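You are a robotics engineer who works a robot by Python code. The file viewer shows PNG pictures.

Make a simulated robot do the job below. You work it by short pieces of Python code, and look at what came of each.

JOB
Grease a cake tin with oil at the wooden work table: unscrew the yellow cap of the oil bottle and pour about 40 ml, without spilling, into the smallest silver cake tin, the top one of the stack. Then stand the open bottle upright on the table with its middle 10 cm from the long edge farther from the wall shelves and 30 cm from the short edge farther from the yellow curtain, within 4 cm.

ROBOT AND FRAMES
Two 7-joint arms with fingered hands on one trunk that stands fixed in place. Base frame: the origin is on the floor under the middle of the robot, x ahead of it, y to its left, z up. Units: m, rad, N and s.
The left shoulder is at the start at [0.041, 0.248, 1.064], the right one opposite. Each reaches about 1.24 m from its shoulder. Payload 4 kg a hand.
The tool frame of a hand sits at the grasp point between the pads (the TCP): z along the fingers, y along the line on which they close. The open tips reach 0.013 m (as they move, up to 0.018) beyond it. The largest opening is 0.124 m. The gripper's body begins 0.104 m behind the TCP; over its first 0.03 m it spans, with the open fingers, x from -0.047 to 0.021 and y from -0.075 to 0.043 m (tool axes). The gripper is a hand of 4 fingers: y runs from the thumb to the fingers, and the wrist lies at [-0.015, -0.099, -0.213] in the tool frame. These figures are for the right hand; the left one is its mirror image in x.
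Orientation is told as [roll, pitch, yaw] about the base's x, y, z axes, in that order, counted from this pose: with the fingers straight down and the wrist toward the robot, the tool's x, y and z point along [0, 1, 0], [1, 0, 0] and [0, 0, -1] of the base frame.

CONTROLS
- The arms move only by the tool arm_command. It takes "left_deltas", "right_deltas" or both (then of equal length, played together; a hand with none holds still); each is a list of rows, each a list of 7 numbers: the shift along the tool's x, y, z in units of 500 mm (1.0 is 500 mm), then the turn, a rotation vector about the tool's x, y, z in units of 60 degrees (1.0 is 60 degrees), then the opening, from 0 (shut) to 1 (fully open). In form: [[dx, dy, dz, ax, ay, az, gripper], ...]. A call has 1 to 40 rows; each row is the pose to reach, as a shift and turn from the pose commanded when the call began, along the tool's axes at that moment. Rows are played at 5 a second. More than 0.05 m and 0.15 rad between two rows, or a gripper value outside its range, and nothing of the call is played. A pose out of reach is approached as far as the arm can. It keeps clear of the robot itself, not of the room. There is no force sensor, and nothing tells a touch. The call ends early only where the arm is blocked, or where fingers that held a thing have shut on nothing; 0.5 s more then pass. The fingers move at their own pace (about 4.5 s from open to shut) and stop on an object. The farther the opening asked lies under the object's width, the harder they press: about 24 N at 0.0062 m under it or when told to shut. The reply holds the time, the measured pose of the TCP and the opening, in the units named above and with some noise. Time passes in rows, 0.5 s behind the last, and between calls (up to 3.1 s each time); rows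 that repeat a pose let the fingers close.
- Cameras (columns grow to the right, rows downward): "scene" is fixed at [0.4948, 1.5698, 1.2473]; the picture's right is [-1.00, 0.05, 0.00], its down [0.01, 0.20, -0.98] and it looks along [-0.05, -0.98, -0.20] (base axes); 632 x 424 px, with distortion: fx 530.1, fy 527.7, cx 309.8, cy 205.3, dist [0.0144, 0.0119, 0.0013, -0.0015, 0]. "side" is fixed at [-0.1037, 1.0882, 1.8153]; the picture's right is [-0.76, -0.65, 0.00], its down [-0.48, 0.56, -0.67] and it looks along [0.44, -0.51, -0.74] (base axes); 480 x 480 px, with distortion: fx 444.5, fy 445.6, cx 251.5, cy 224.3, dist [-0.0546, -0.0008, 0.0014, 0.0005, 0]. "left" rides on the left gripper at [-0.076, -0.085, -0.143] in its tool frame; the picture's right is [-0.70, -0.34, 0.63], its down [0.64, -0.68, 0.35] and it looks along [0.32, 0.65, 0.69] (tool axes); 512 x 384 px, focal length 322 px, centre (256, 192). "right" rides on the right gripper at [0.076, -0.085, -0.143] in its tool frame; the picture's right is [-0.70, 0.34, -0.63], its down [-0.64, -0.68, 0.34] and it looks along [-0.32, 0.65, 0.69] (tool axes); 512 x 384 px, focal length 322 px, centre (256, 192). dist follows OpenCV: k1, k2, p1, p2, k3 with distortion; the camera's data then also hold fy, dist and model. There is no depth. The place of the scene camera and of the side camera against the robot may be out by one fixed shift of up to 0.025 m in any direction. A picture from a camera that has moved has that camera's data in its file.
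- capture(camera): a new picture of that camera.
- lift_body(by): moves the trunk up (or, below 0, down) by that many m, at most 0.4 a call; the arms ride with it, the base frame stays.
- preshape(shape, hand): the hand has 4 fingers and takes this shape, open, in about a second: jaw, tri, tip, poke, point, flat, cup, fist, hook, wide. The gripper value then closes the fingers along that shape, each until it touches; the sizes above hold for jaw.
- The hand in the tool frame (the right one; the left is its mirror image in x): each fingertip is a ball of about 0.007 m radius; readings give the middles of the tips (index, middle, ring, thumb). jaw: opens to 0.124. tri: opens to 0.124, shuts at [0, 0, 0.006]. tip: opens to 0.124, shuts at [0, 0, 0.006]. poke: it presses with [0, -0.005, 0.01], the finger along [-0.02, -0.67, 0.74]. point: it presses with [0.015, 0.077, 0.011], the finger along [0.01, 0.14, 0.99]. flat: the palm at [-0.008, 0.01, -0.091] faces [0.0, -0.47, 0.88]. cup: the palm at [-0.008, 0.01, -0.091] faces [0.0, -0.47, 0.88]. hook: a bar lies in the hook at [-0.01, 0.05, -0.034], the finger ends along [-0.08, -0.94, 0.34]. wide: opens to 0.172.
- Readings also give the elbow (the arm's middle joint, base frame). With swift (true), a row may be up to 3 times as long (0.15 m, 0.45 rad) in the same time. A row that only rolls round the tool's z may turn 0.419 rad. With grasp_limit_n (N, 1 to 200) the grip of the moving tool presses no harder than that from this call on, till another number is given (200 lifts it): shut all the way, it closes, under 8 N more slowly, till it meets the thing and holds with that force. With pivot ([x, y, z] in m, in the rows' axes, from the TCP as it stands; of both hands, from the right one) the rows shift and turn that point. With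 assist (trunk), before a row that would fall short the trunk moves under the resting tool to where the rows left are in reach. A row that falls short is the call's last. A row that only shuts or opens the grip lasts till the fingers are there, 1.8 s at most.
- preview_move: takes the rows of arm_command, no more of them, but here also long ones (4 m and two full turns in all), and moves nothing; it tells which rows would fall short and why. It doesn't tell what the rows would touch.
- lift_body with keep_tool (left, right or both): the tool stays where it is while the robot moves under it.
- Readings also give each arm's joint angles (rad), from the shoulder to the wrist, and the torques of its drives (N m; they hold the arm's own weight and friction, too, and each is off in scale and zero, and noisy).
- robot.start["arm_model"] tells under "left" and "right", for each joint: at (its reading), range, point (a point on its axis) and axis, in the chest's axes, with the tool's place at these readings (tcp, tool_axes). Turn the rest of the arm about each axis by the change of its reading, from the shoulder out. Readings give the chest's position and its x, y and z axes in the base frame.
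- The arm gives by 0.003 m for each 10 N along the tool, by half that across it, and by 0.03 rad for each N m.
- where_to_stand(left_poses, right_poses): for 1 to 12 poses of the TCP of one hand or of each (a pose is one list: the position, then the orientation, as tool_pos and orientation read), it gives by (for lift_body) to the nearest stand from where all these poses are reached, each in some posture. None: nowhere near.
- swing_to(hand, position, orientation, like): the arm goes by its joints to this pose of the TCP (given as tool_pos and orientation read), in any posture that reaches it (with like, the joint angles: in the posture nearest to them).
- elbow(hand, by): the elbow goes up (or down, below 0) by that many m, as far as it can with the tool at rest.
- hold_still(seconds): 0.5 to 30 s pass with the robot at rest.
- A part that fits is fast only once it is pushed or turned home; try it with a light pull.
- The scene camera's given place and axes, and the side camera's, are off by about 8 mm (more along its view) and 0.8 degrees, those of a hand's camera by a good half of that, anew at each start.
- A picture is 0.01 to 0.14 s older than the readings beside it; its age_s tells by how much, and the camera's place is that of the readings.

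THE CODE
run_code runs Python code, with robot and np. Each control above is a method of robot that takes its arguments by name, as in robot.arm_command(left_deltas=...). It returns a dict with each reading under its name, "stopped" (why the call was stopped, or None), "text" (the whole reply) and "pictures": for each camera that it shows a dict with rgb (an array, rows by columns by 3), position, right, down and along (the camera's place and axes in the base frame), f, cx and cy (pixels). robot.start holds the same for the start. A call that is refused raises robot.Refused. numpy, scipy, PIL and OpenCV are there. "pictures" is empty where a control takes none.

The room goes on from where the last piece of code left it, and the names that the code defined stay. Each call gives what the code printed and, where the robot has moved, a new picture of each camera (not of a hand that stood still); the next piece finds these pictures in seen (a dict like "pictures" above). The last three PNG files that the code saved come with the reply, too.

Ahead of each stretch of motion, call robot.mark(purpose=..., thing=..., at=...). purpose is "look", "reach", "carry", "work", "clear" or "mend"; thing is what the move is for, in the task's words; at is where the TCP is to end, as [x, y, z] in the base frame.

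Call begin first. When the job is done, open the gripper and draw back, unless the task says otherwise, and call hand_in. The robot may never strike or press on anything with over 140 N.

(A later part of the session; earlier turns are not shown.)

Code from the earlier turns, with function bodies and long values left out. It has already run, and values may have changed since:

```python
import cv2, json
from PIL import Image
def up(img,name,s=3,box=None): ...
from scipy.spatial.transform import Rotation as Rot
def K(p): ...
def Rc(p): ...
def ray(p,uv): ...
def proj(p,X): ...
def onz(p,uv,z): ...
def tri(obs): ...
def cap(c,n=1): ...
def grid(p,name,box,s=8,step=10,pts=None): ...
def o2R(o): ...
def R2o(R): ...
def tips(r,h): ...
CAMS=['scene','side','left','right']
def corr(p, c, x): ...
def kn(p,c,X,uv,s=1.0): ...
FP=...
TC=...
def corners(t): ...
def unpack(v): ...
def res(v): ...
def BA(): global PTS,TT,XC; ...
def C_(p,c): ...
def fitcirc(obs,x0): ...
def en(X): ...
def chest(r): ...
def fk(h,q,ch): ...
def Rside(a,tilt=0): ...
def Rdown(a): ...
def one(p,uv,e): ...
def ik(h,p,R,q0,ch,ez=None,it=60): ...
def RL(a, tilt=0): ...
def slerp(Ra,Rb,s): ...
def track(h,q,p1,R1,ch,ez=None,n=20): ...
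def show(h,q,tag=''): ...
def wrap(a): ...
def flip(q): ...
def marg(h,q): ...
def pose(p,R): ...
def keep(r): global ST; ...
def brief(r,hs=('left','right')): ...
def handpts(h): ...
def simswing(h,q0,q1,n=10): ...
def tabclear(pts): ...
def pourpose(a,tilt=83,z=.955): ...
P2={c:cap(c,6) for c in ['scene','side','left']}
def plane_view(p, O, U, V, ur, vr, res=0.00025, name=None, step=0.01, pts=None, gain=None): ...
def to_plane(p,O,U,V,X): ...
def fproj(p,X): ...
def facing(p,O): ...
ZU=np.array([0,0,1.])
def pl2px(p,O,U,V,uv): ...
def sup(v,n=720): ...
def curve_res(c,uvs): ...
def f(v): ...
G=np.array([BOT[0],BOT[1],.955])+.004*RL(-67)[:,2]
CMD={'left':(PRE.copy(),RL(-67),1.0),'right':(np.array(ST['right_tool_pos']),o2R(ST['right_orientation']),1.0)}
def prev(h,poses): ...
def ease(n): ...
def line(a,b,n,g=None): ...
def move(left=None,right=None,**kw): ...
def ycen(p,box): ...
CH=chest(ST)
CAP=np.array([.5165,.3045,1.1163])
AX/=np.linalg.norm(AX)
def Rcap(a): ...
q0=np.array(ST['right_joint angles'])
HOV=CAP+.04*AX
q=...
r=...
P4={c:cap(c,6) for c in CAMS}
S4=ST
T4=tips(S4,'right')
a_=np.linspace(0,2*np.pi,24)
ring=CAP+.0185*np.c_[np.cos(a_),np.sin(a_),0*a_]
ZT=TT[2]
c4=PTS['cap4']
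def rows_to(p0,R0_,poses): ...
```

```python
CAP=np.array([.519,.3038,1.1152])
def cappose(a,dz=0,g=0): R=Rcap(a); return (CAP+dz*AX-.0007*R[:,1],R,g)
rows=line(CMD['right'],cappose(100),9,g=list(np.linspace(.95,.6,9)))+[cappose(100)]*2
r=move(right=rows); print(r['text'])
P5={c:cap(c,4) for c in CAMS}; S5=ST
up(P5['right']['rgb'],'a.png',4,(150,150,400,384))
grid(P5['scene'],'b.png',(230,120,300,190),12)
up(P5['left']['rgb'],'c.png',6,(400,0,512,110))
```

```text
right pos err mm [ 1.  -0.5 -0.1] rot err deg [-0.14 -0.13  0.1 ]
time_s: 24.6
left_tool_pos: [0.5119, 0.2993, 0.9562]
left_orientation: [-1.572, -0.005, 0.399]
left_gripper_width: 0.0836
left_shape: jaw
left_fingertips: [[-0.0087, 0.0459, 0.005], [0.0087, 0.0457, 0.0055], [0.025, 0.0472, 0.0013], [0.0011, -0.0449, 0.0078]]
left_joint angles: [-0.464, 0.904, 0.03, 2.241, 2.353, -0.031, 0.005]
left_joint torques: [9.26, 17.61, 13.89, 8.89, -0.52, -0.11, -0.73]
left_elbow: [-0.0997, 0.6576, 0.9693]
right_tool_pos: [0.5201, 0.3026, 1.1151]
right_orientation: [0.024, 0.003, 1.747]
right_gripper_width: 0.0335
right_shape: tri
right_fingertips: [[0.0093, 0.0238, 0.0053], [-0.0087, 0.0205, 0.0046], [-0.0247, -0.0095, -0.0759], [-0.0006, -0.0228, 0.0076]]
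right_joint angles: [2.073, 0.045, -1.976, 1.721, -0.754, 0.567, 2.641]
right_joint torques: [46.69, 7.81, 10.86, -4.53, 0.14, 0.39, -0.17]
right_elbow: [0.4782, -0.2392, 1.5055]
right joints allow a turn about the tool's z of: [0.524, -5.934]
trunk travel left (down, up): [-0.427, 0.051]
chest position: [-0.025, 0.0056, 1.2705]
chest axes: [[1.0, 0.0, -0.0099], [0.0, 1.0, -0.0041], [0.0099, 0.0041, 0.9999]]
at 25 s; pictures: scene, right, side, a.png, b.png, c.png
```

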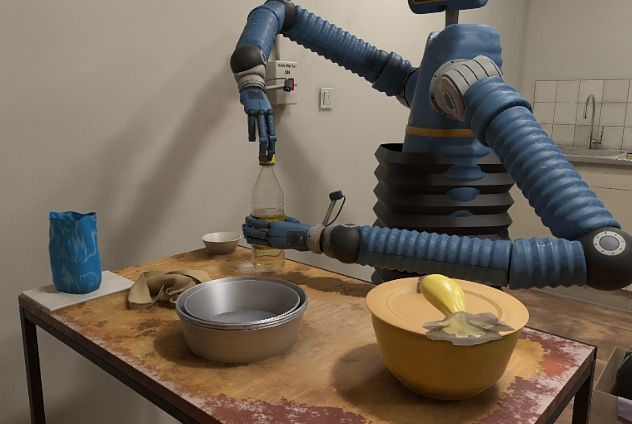

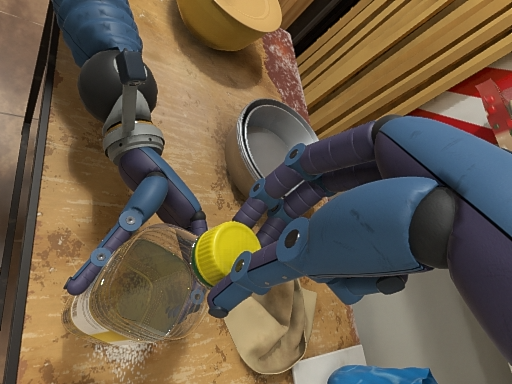

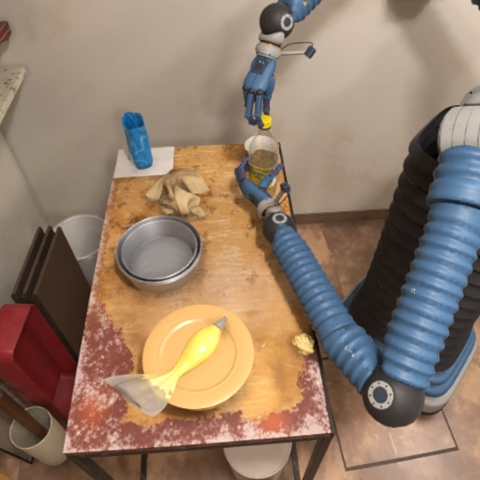

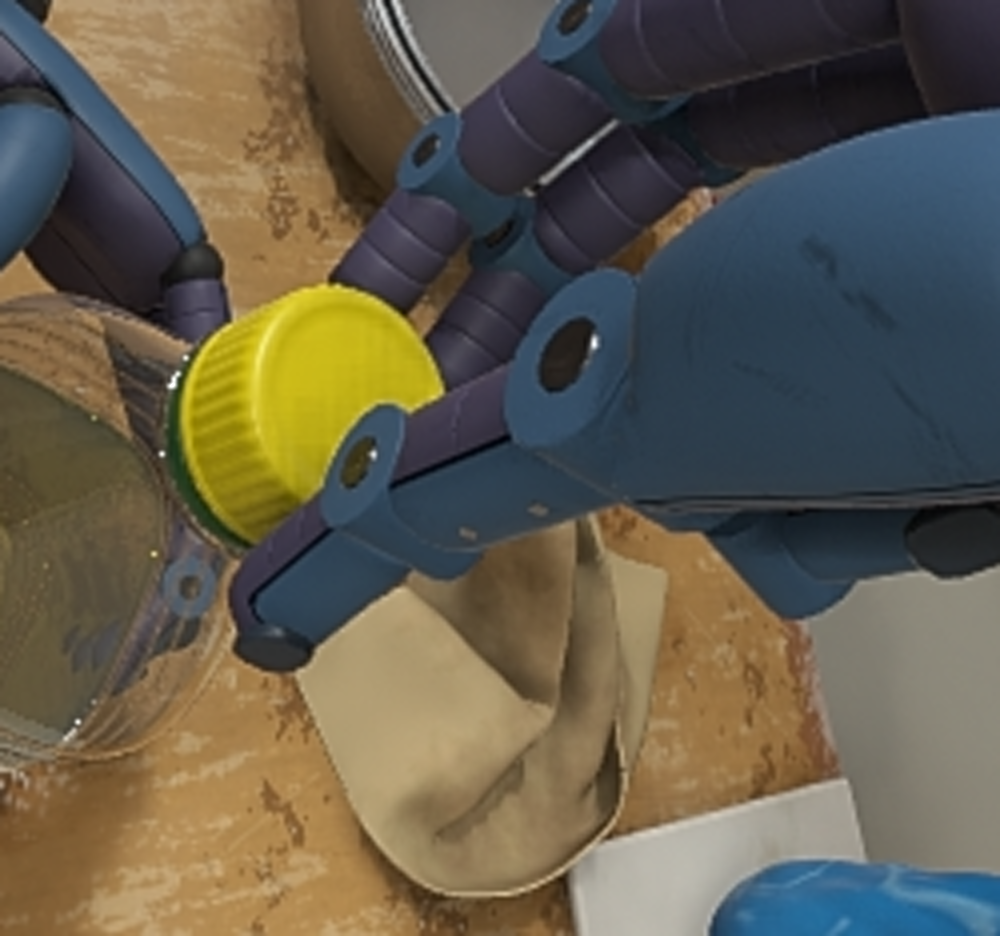

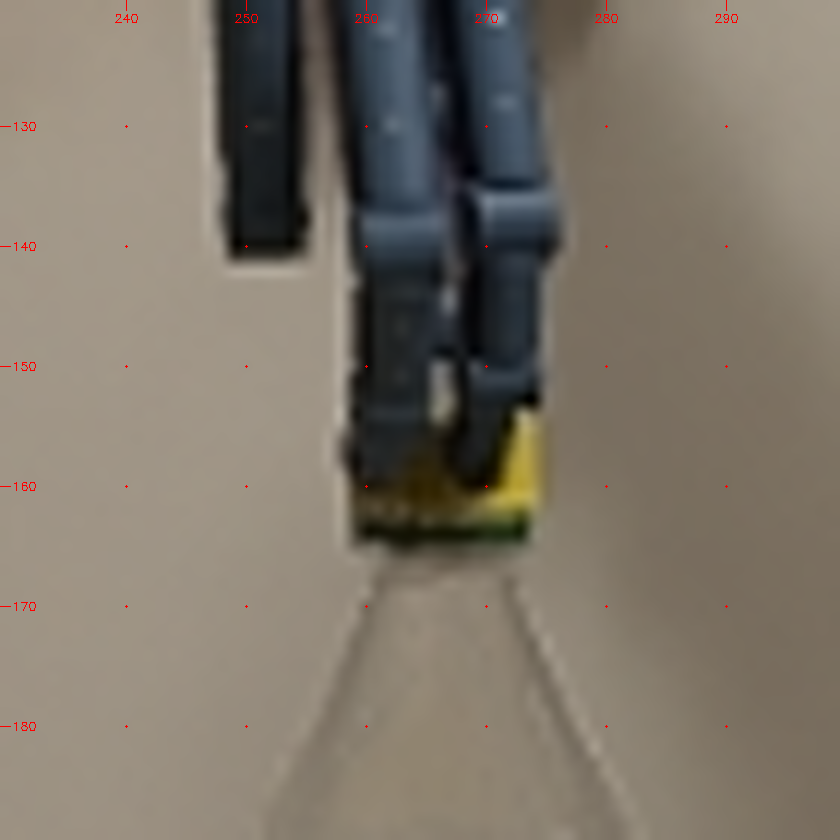

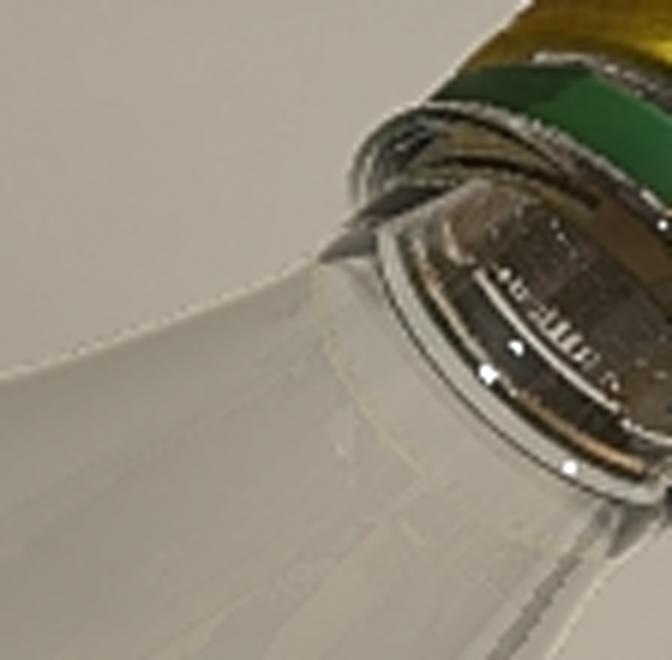

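```python
OFF=np.array([.0036,.0005,0])
Rg=CMD['right'][1].copy(); PIV=CMD['right'][0]+Rg@OFF
AX2=np.array([.0045,.0005,.28]); AX2/=np.linalg.norm(AX2)
def turnpose(d,dz=0,g=0):
    R=Rot.from_rotvec(AX2*np.radians(d)).as_matrix()@Rg
    return (PIV+AX2*(.003*d/360+dz)-R@OFF,R,g)
robot.mark(purpose='work',thing='yellow cap',at=[float(x) for x in turnpose(335)[0]])
ang=np.cumsum([3,5,7]+[8.4]*9)
r=move(right=[turnpose(d) for d in ang]); print(ang[-1]); print(r['text'])
def capviews(P,Pp):
    a=np.hstack([cv2.resize(X['right']['rgb'][190:330,170:300],None,fx=5,fy=5,interpolation=cv2.INTER_CUBIC) for X in(Pp,P)]); Image.fromarray(a).save('a.png')
    a=np.hstack([cv2.resize(X['scene']['rgb'][125:185,238:295],None,fx=10,fy=10,interpolation=cv2.INTER_CUBIC) for X in(Pp,P)]); Image.fromarray(a).save('b.png')
    a=np.hstack([cv2.resize(X['left']['rgb'][:,150:],None,fx=2,fy=2,interpolation=cv2.INTER_CUBIC) for X in(Pp,P)]); Image.fromarray(a).save('c.png')
P6={c:cap(c,4) for c in CAMS}; S6=ST; capviews(P6,P5)
```

```text
right pos err mm [-2.1  3.3  1.3] rot err deg [-0.02  0.87  0.15]
STOPPED time_s: 28.3
left_tool_pos: [0.5112, 0.2943, 0.9597]
left_orientation: [-1.55, 0.006, 0.395]
left_gripper_width: 0.085
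left_shape: jaw
left_fingertips: [[-0.0074, 0.0474, 0.0063], [0.0086, 0.0462, 0.0066], [0.0251, 0.0479, -0.0001], [0.0, -0.0467, 0.0069]]
left_joint angles: [-0.454, 0.96, -0.002, 2.257, 2.36, 0.017, 0.021]
left_joint torques: [8.67, 18.22, 13.56, 7.46, -0.51, 1.21, -0.95]
left_elbow: [-0.0867, 0.6738, 0.9915]
right_tool_pos: [0.5132, 0.3099, 1.1173]
right_orientation: [0.006, -0.03, -2.954]
right_gripper_width: 0.0003
right_shape: tri
right_fingertips: [[0.009, 0.0081, 0.0048], [-0.0099, 0.0042, 0.0034], [-0.0243, -0.0075, -0.0824], [0.0007, -0.0005, 0.0049]]
right_joint angles: [1.721, -0.15, -1.621, 1.304, -0.77, 1.737, 1.307]
right_joint torques: [51.18, 6.44, 12.22, -1.42, 0.27, 1.1, -0.06]
right_elbow: [0.5142, -0.1342, 1.3439]
right joints allow a turn about the tool's z of: [2.094, -4.363]
trunk travel left (down, up): [-0.427, 0.05]
chest position: [-0.0255, 0.0059, 1.2715]
chest axes: [[0.9999, 0.0004, -0.01], [-0.0005, 1.0, -0.0051], [0.01, 0.0051, 0.9999]]
stopped in row 12 (right hand): the held thing left the tool; the commanded pose is now the measured one
90.60000000000001
time_s: 28.3
left_tool_pos: [0.5112, 0.2943, 0.9597]
left_orientation: [-1.55, 0.006, 0.395]
left_gripper_width: 0.085
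left_shape: jaw
left_fingertips: [[-0.0074, 0.0474, 0.0063], [0.0086, 0.0462, 0.0066], [0.0251, 0.0479, -0.0001], [0.0, -0.0467, 0.0069]]
left_joint angles: [-0.454, 0.96, -0.002, 2.257, 2.36, 0.017, 0.021]
left_joint torques: [8.67, 18.22, 13.56, 7.46, -0.51, 1.21, -0.95]
left_elbow: [-0.0867, 0.6738, 0.9915]
right_tool_pos: [0.5132, 0.3099, 1.1173]
right_orientation: [0.006, -0.03, -2.954]
right_gripper_width: 0.0003
right_shape: tri
right_fingertips: [[0.009, 0.0081, 0.0048], [-0.0099, 0.0042, 0.0034], [-0.0243, -0.0075, -0.0824], [0.0007, -0.0005, 0.0049]]
right_joint angles: [1.721, -0.15, -1.621, 1.304, -0.77, 1.737, 1.307]
right_joint torques: [51.18, 6.44, 12.22, -1.42, 0.27, 1.1, -0.06]
right_elbow: [0.5142, -0.1342, 1.3439]
right joints allow a turn about the tool's z of: [2.094, -4.363]
trunk travel left (down, up): [-0.427, 0.05]
chest position: [-0.0255, 0.0059, 1.2715]
chest axes: [[0.9999, 0.0004, -0.01], [-0.0005, 1.0, -0.0051], [0.01, 0.0051, 0.9999]]
stopped in row 12 (right hand): the held thing left the tool; the commanded pose is now the measured one
at 34 s; pictures: scene, right, left, side, a.png, b.png, c.png
```

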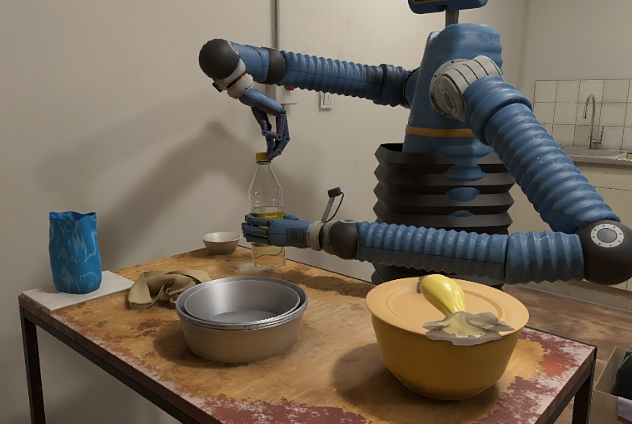

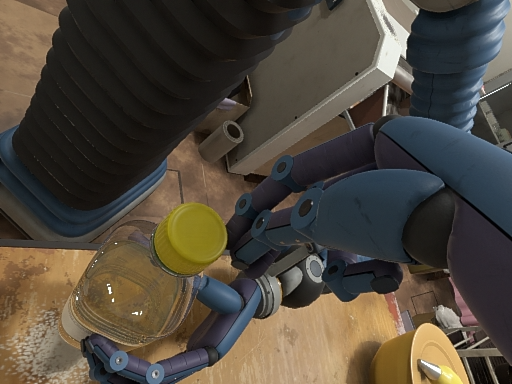

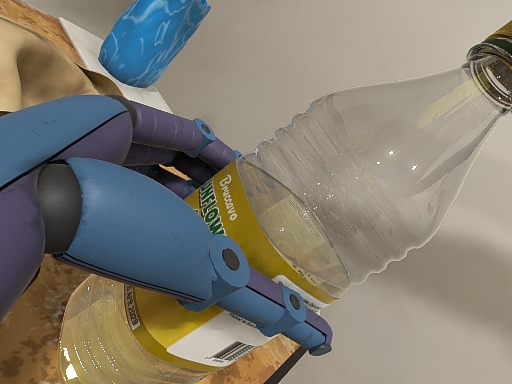

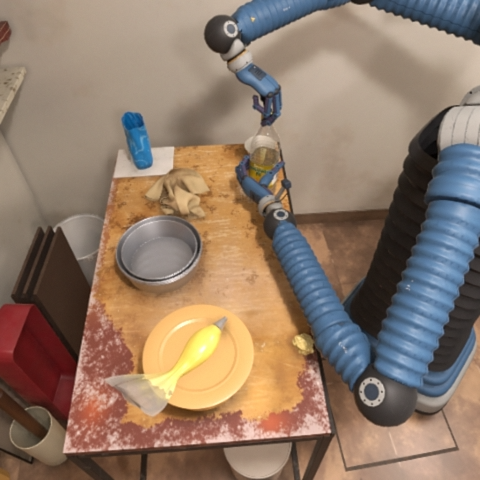

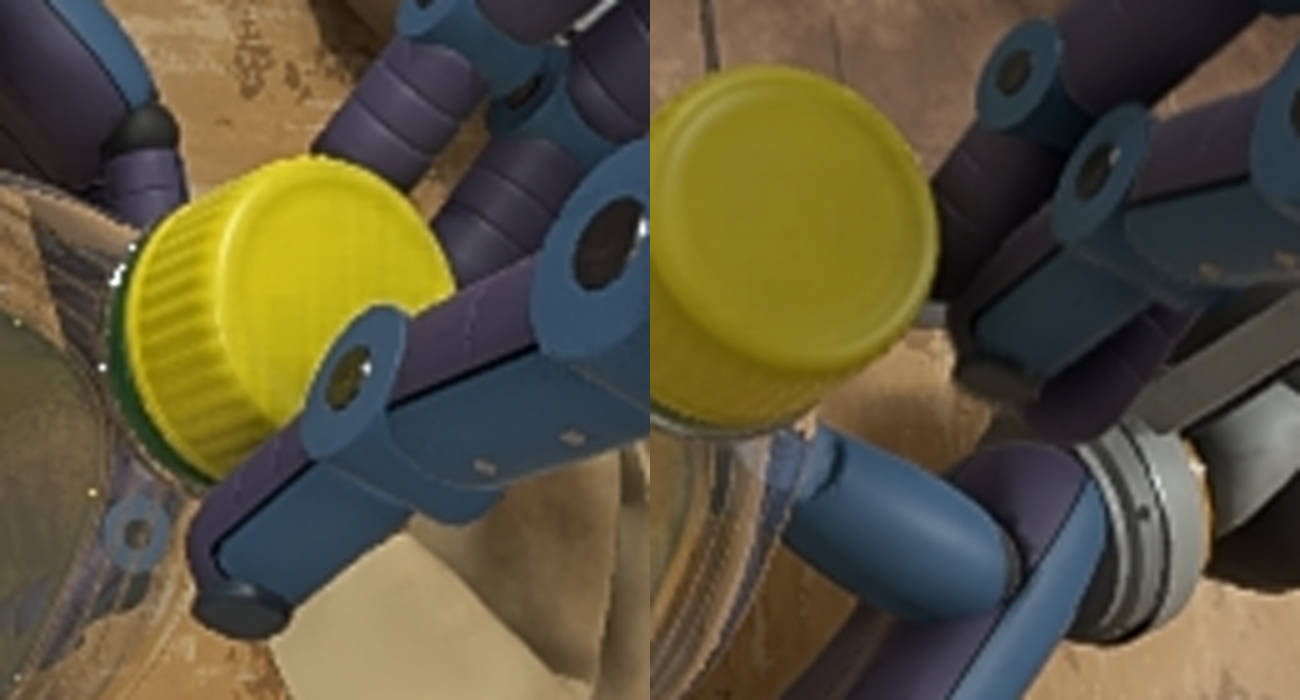

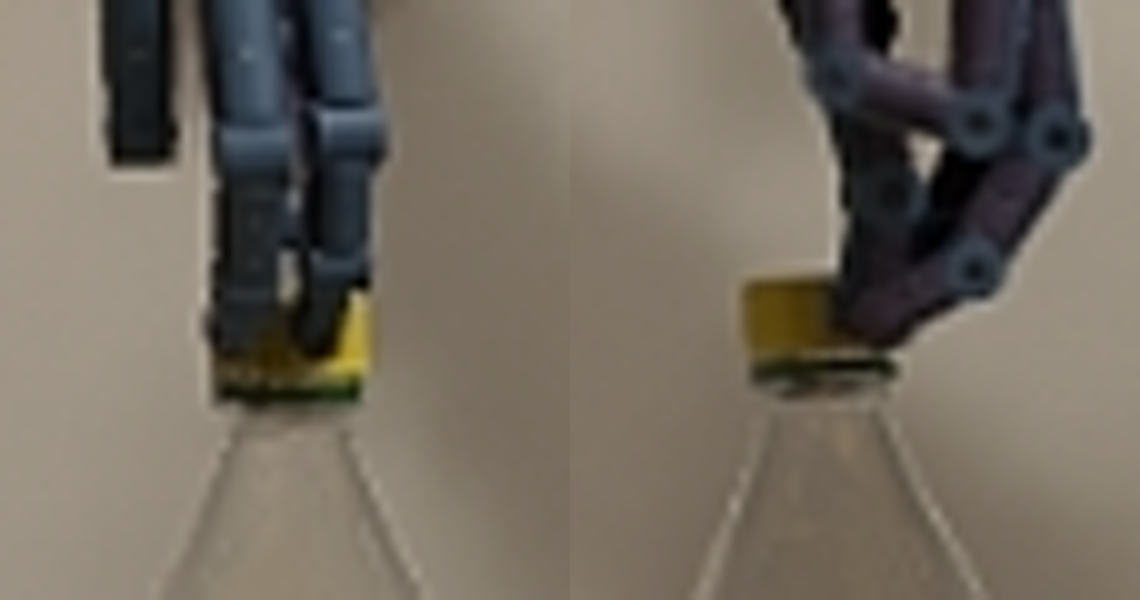

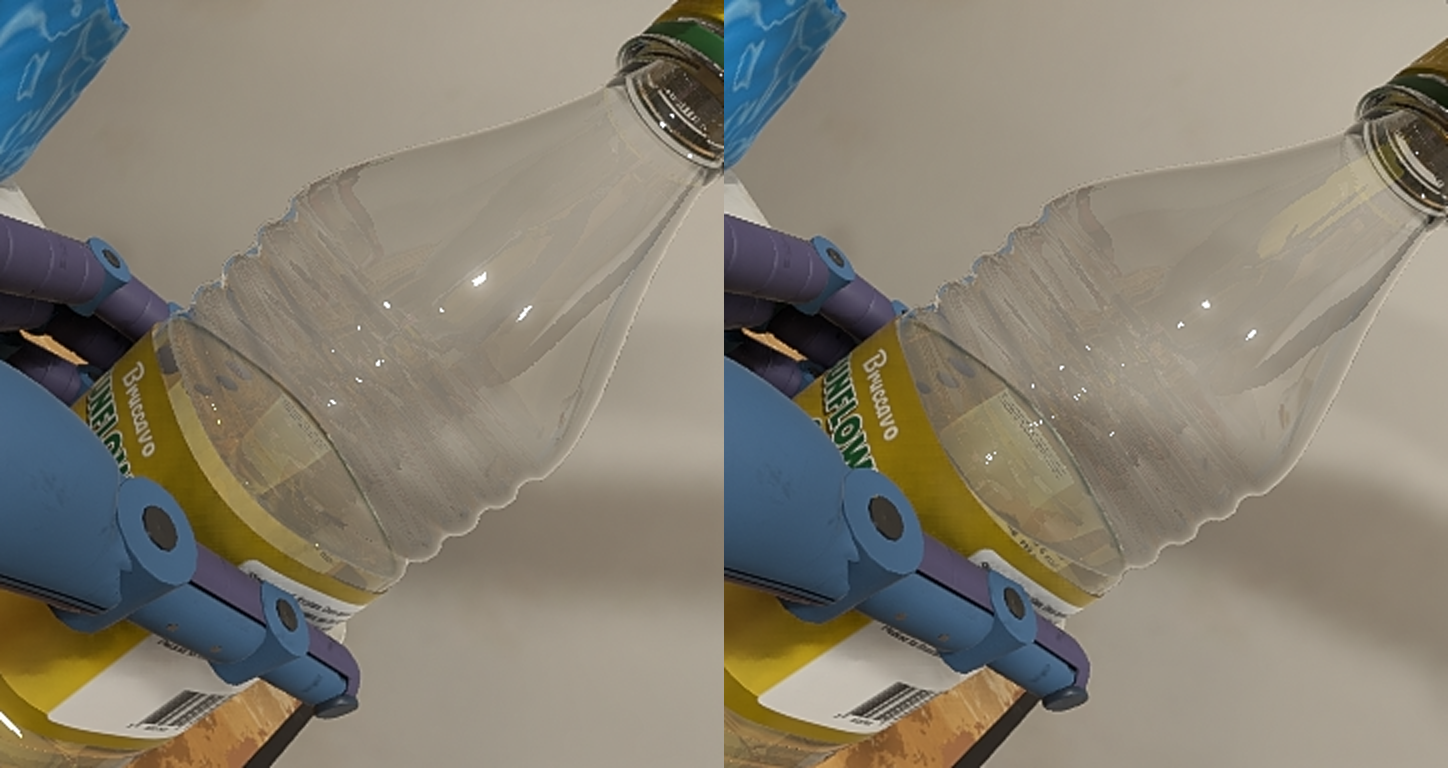

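```python
P6={c:cap(c,8) for c in CAMS}
B0=np.array([.5095,.3025,ZT])
ims=[]
for P,c in((P4,'scene'),(P6,'scene'),(P4,'left'),(P6,'left')):
    p=C_(P[c],c); ims.append(plane_view(p,B0,facing(p,B0),ZU,(-.06,.06),(-.01,.29),.0003))
Image.fromarray(np.hstack(ims)).save('a.png')
def bright(im,g=2.): return np.clip(255*(im/255.)**(1/g),0,255).astype(np.uint8)
a=np.hstack([cv2.resize(bright(X['left']['rgb'][y:y+70,440:],1.6),None,fx=7,fy=7,interpolation=cv2.INTER_CUBIC) for X,y in((P4,0),(P5,0),(P6,15))]); Image.fromarray(a).save('b.png')
grid(P6['right'],'c.png',(40,180,300,384),5)
print(P6['left']['position'],P5['left']['position'],P6['right']['position'])
print(onz(C_(P6['right'],'right'),(196.5,233.5),1.118))
```

```text
[0.3788 0.3903 1.0383] [0.3771 0.3965 1.0322] [0.6162 0.2513 1.2583]
[0.5277 0.2792 1.118 ]
at 48 s; pictures: a.png, b.png, c.png
```

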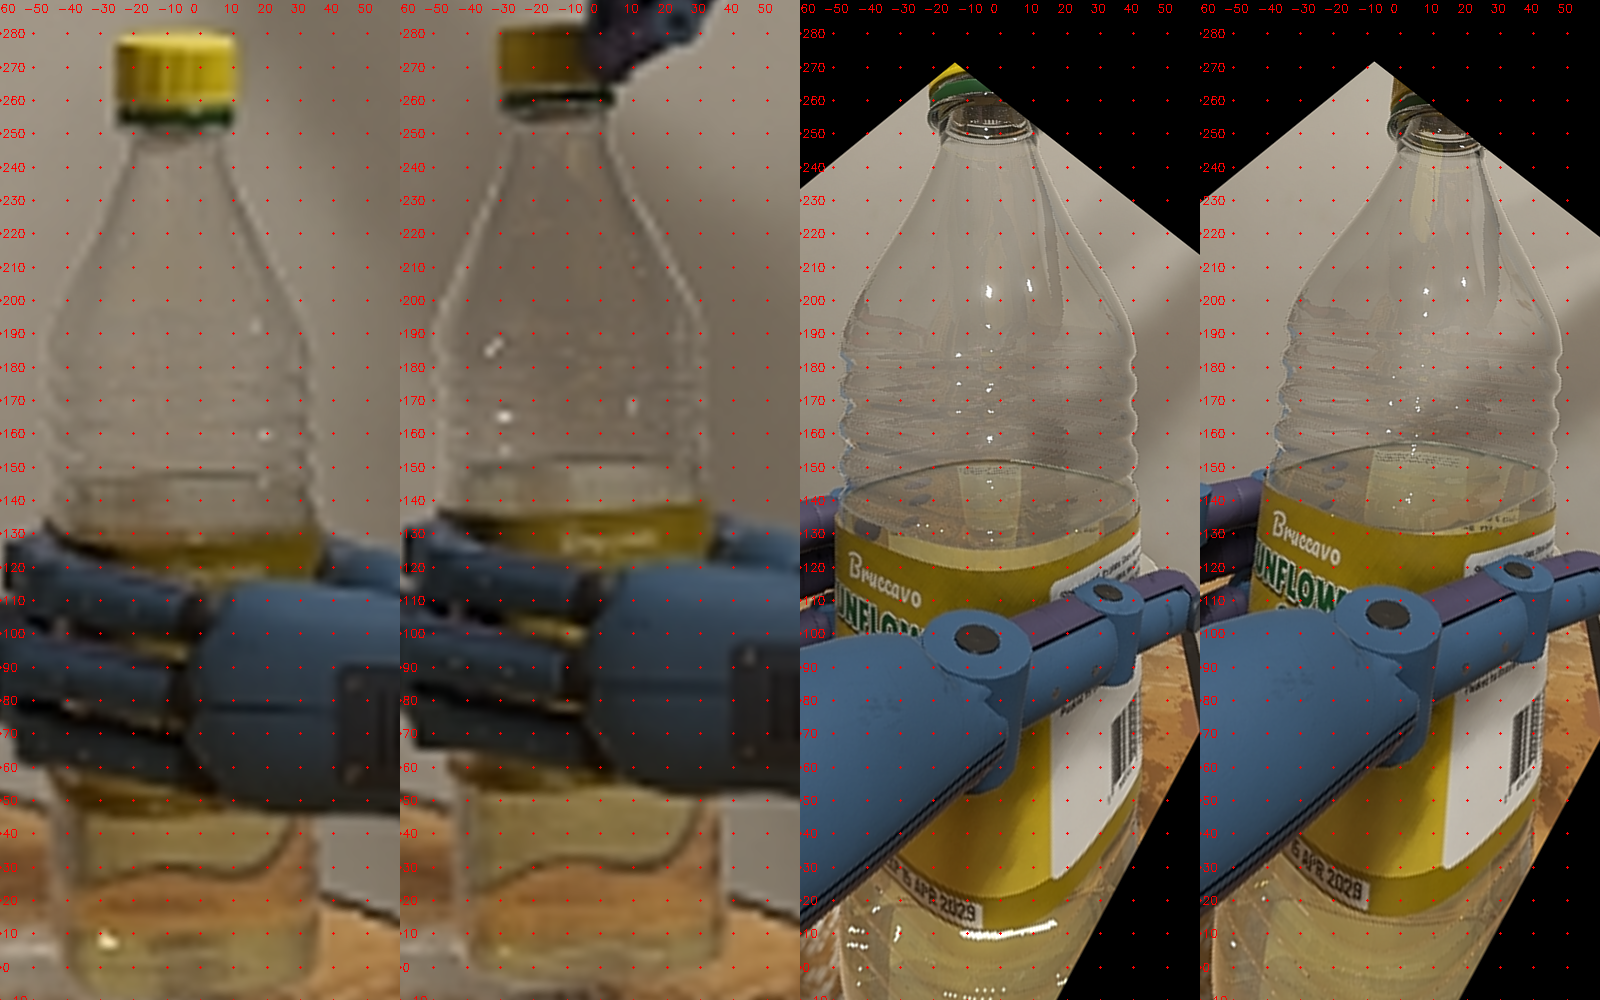

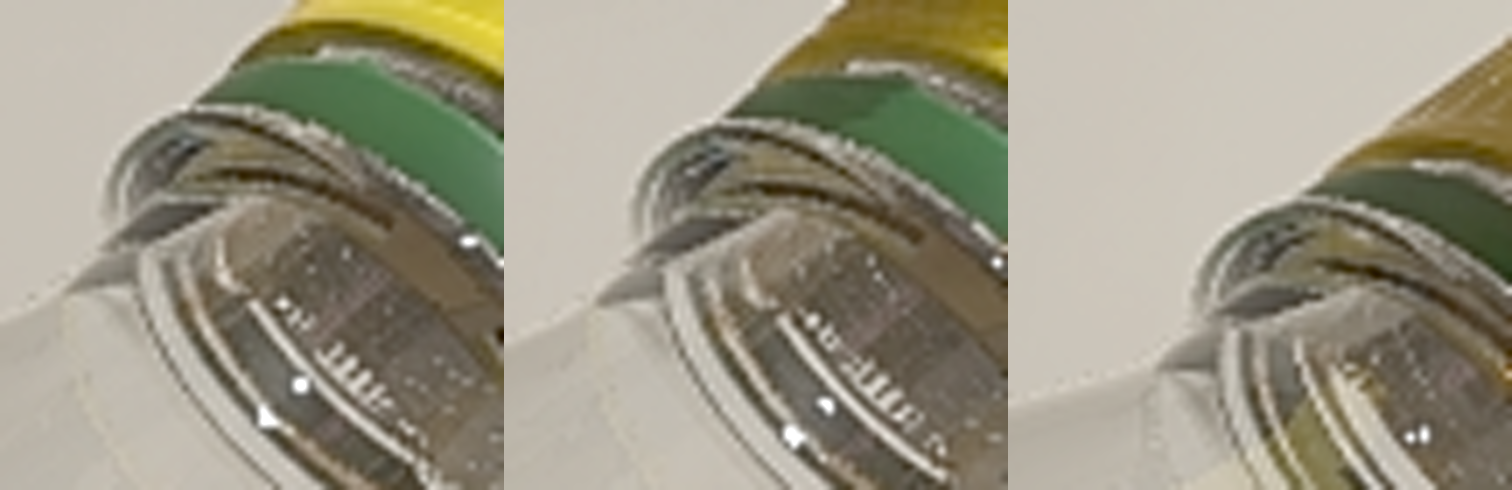

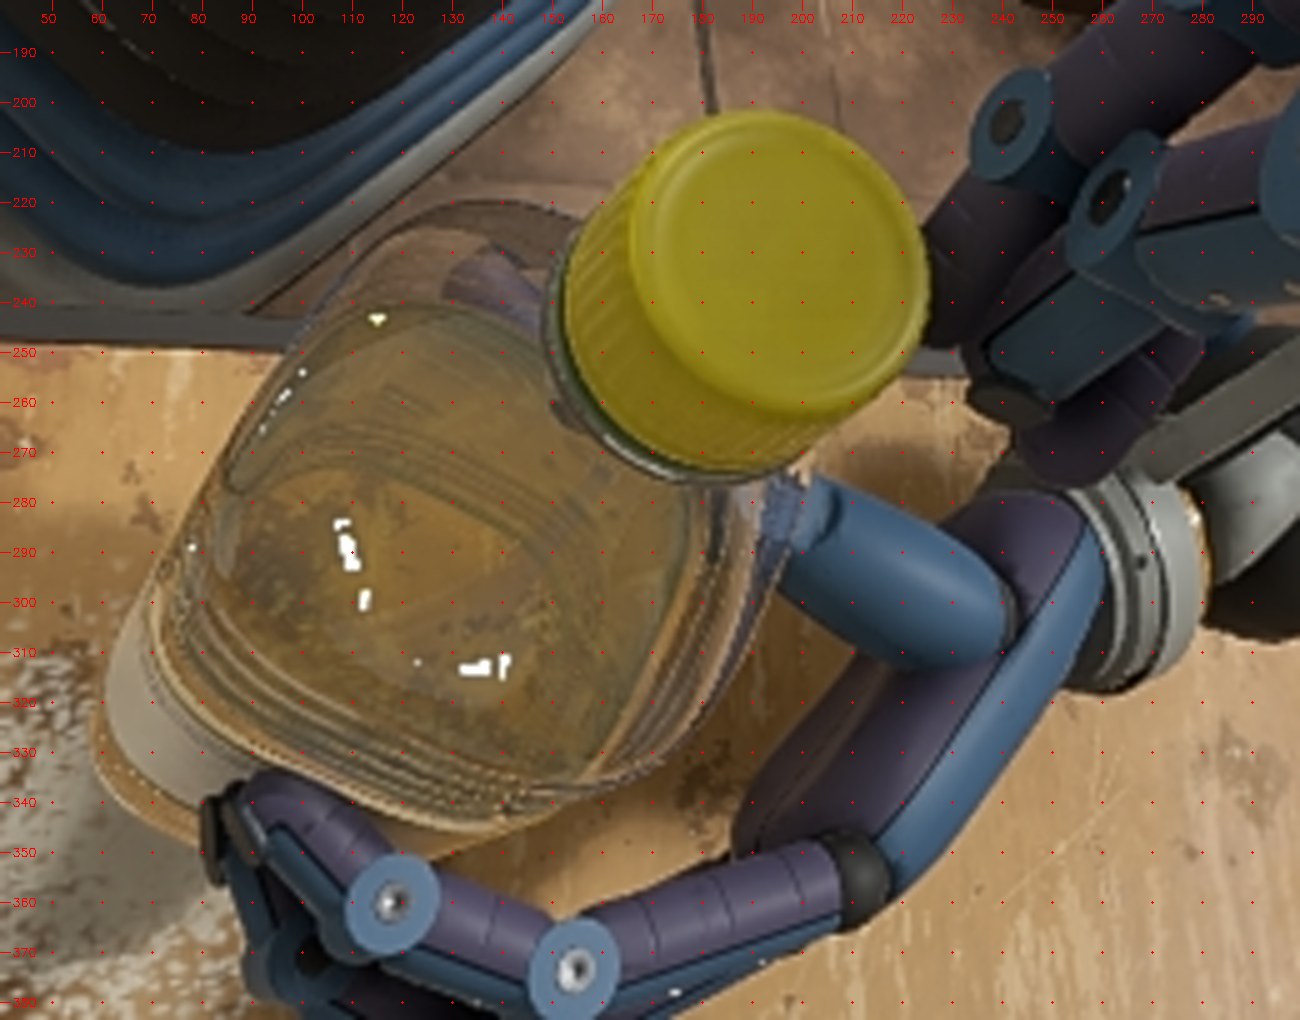

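```python
CMD['right']=(np.array(ST['right_tool_pos']),o2R(ST['right_orientation']),0.)
p0=CMD['right'][0]; R_=CMD['right'][1]
H2=np.array([.521,.298,1.142])
robot.mark(purpose='mend',thing='yellow cap',at=[float(x) for x in H2])
n=14; rows=[]
inc=np.array([1,3,6]+[8]*8+[7,4,2.]); sa=np.cumsum(inc)/inc.sum()
from scipy.interpolate import CubicSpline,PchipInterpolator
cs=PchipInterpolator([0,3,6,n],[p0,p0+[-.003,.014,.008],p0+[-.001,.012,.026],H2])
for i in range(n): rows.append((cs(i+1),slerp(R_,Rcap(104),sa[i]),min(.56,.043*(i+1))))
r=move(right=rows); print(r['text'])
P7={c:cap(c,2) for c in CAMS}; S7=ST
ims=[]
for P,c in((P4,'scene'),(P7,'scene'),(P4,'left'),(P7,'left')):
    p=C_(P[c],c); ims.append(plane_view(p,B0,facing(p,B0),ZU,(-.06,.06),(-.01,.29),.0003))
Image.fromarray(np.hstack(ims)).save('a.png')
grid(P7['right'],'c.png',(40,180,300,384),5)
```

```text
right pos err mm [ 1.3 -3.2 -0.4] rot err deg [-0.05 -0.17 -0.24]
time_s: 51.4
left_tool_pos: [0.5122, 0.2952, 0.9577]
left_orientation: [-1.557, 0.004, 0.398]
left_gripper_width: 0.0854
left_shape: jaw
left_fingertips: [[-0.0085, 0.0473, 0.0052], [0.0092, 0.0479, 0.0053], [0.0246, 0.0486, 0.0001], [-0.0001, -0.0455, 0.008]]
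left_joint angles: [-0.456, 0.944, 0.007, 2.25, 2.358, 0.002, 0.019]
left_joint torques: [9.63, 18.03, 12.94, 10.1, -0.42, 0.03, -0.94]
left_elbow: [-0.0927, 0.6691, 0.9829]
right_tool_pos: [0.5223, 0.2948, 1.1416]
right_orientation: [0.023, 0.0, 1.811]
right_gripper_width: 0.0302
right_shape: tri
right_fingertips: [[0.0102, 0.0266, 0.0062], [-0.0085, 0.0248, 0.0049], [-0.024, -0.0096, -0.0668], [-0.0005, -0.0208, 0.0066]]
right_joint angles: [2.007, 0.094, -1.864, 1.707, -0.834, 0.696, 2.637]
right_joint torques: [47.19, 7.85, 13.74, -5.32, 0.08, 0.01, -0.17]
right_elbow: [0.4908, -0.261, 1.4793]
right joints allow a turn about the tool's z of: [0.698, -5.934]
trunk travel left (down, up): [-0.427, 0.05]
chest position: [-0.0257, 0.0051, 1.2705]
chest axes: [[1.0, 0.0, -0.0098], [0.0, 1.0, -0.004], [0.0098, 0.004, 0.9999]]
at 52 s; pictures: scene, right, side, a.png, c.png
```

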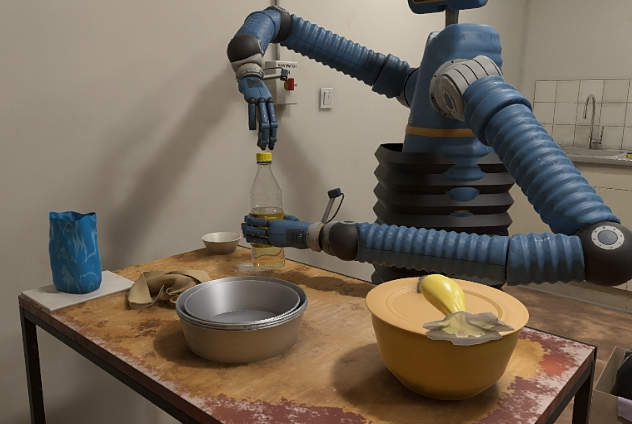

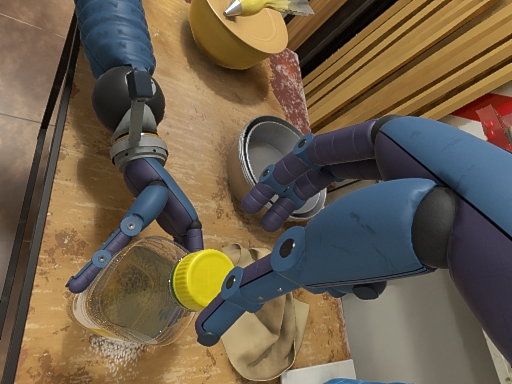

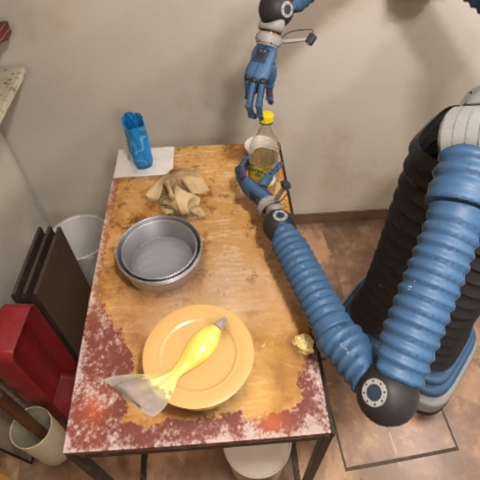

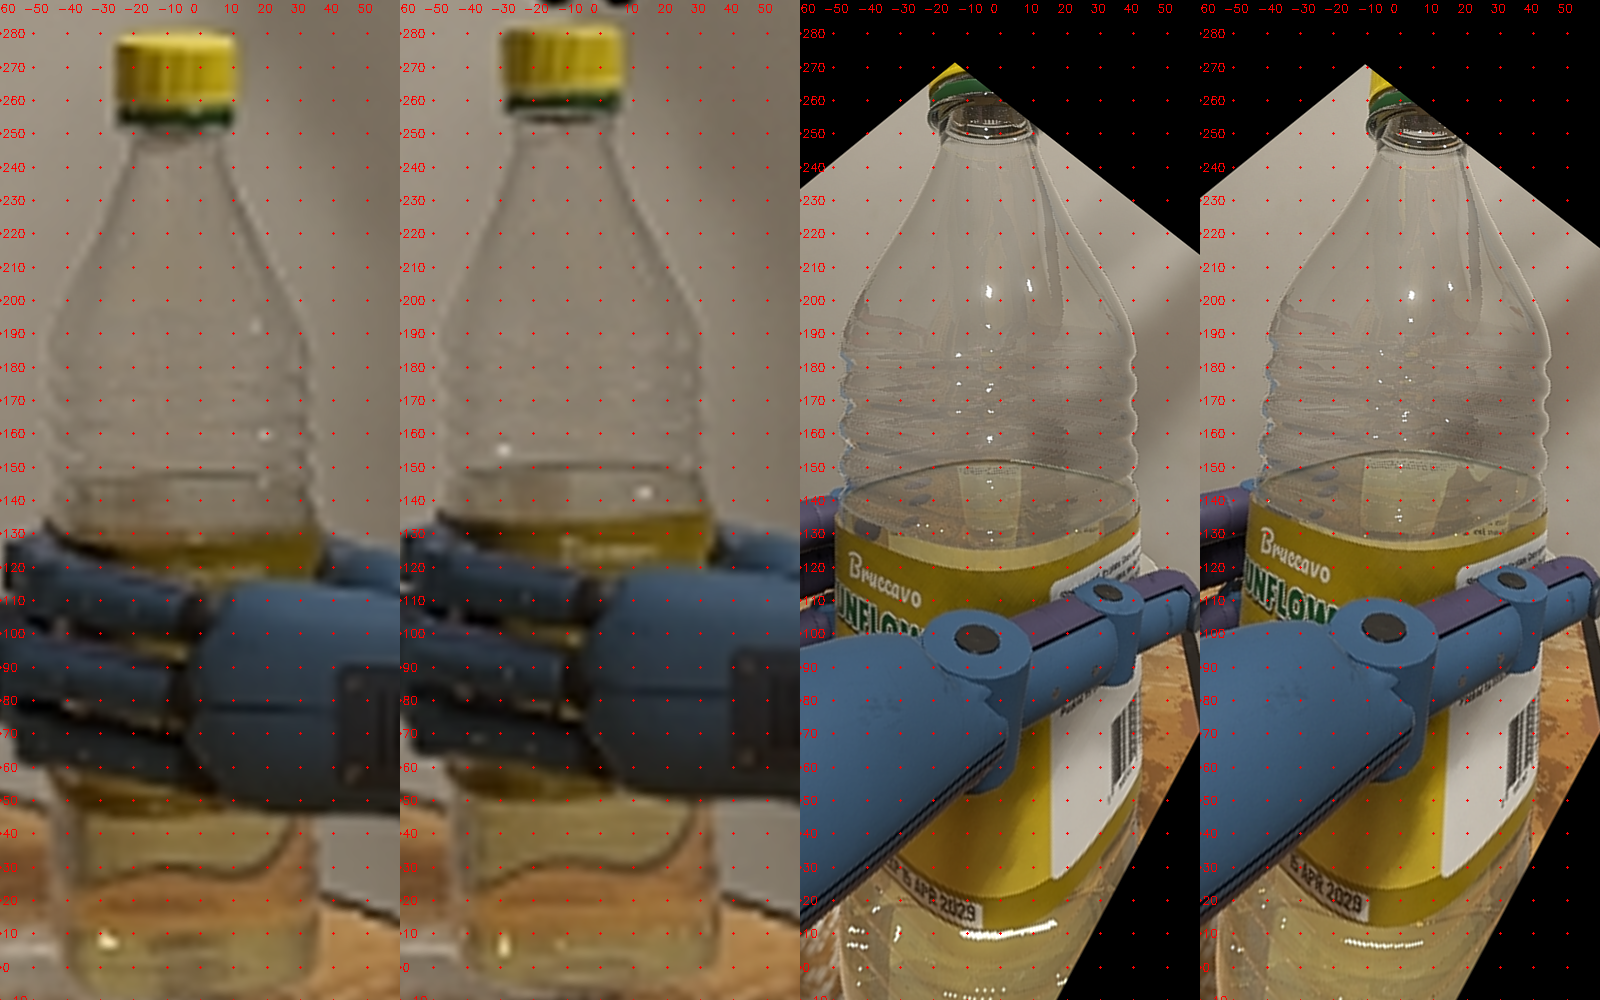

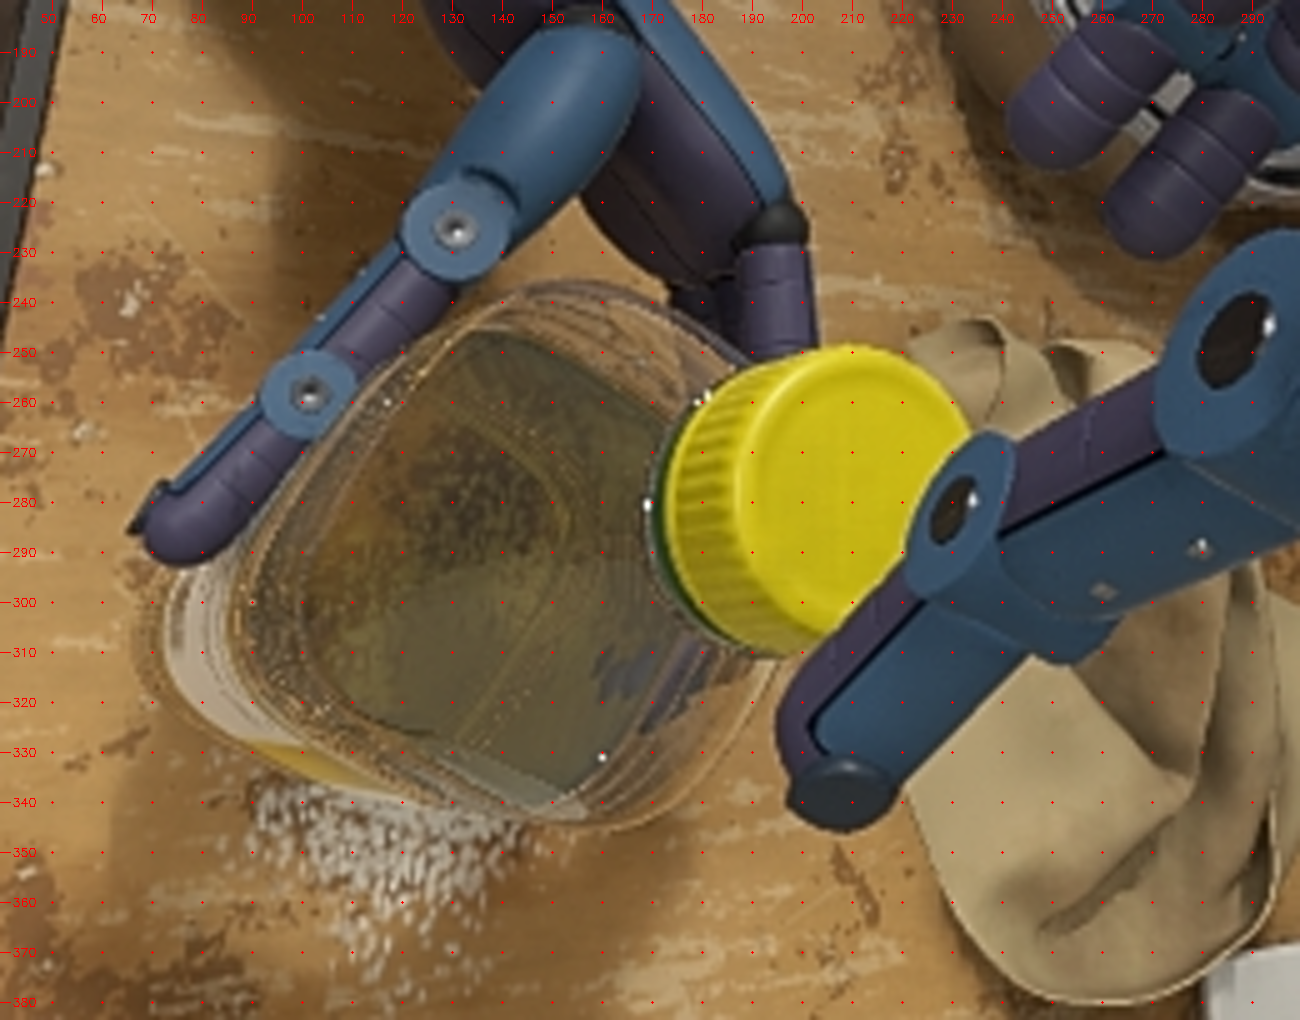

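```python
def sync(h,g=None): CMD[h]=(np.array(ST[h+'_tool_pos']),o2R(ST[h+'_orientation']),CMD[h][2] if g is None else g)
sync('right')
robot.mark(purpose='mend',thing='oil bottle',at=[float(x) for x in G])
r=move(left=[(CMD['left'][0],CMD['left'][1],.79)]*2,right=[(CMD['right'][0],CMD['right'][1],.48)]*2); print(r['text'])
P8={c:cap(c,3) for c in CAMS}; S8=ST
def lean(Pa,Pb,name='a.png'):
    ims=[]
    for P,c in((Pa,'scene'),(Pb,'scene'),(Pa,'left'),(Pb,'left')):
        p=C_(P[c],c); ims.append(plane_view(p,B0,facing(p,B0),ZU,(-.06,.06),(-.01,.29),.0003))
    Image.fromarray(np.hstack(ims)).save(name)
lean(P2,P8)
grid(P8['right'],'c.png',(40,180,300,384),5)
for P in(P2,P4,P8):
    a=ycen(P['scene'],(250,148,282,168)); b=ycen(P['side'],(250,106,280,132)); print(a,b,tri([(C_(P['scene'],'scene'),a),(C_(P['side'],'side'),b)]))
```

```text
left pos err mm [ 2.2 -4.4  4. ] rot err deg [ 0.43  0.43 -0.08]
right pos err mm [0.  0.2 0. ] rot err deg [-0.07  0.04  0.11]
time_s: 53.5
left_tool_pos: [0.5125, 0.2944, 0.959]
left_orientation: [-1.561, 0.004, 0.4]
left_gripper_width: 0.0946
left_shape: jaw
left_fingertips: [[-0.0087, 0.0562, 0.0051], [0.009, 0.0554, 0.0053], [0.0262, 0.057, 0.0004], [-0.0005, -0.0559, 0.0033]]
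left_joint angles: [-0.454, 0.937, 0.007, 2.25, 2.356, -0.002, 0.017]
left_joint torques: [8.81, 18.25, 13.16, 8.88, -0.59, 0.15, -0.96]
left_elbow: [-0.0933, 0.668, 0.981]
right_tool_pos: [0.5223, 0.295, 1.1416]
right_orientation: [0.024, 0.001, 1.813]
right_gripper_width: 0.0587
right_shape: tri
right_fingertips: [[0.0086, 0.0365, 0.0052], [-0.0094, 0.0374, 0.005], [-0.024, -0.0096, -0.0668], [-0.0004, -0.0376, 0.006]]
right_joint angles: [2.007, 0.094, -1.864, 1.707, -0.834, 0.696, 2.635]
right_joint torques: [49.12, 7.35, 13.03, -5.89, 0.03, 0.01, -0.23]
right_elbow: [0.4908, -0.261, 1.4793]
left joints allow a turn about the tool's z of: [3.491, -0.698]
right joints allow a turn about the tool's z of: [0.698, -5.934]
trunk travel left (down, up): [-0.427, 0.05]
chest position: [-0.0254, 0.0051, 1.2706]
chest axes: [[1.0, -0.0001, -0.01], [0.0, 1.0, -0.004], [0.01, 0.004, 0.9999]]
[267.6625 158.3425] [265.0017 121.8525] (array([0.5113, 0.3034, 1.105 ]), [0.00024982762218070566, 0.00024982762218044594])
[265.2856 158.2409] [263.3235 121.2458] (array([0.5166, 0.3041, 1.1051]), [0.0005225680942943511, 0.0005225680942942391])
[266.9052 157.994 ] [262.8734 123.4186] (array([0.512 , 0.3125, 1.106 ]), [0.0014972971769661174, 0.0014972971769662664])
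at 54 s; pictures: scene, right, left, side, a.png, c.png
```

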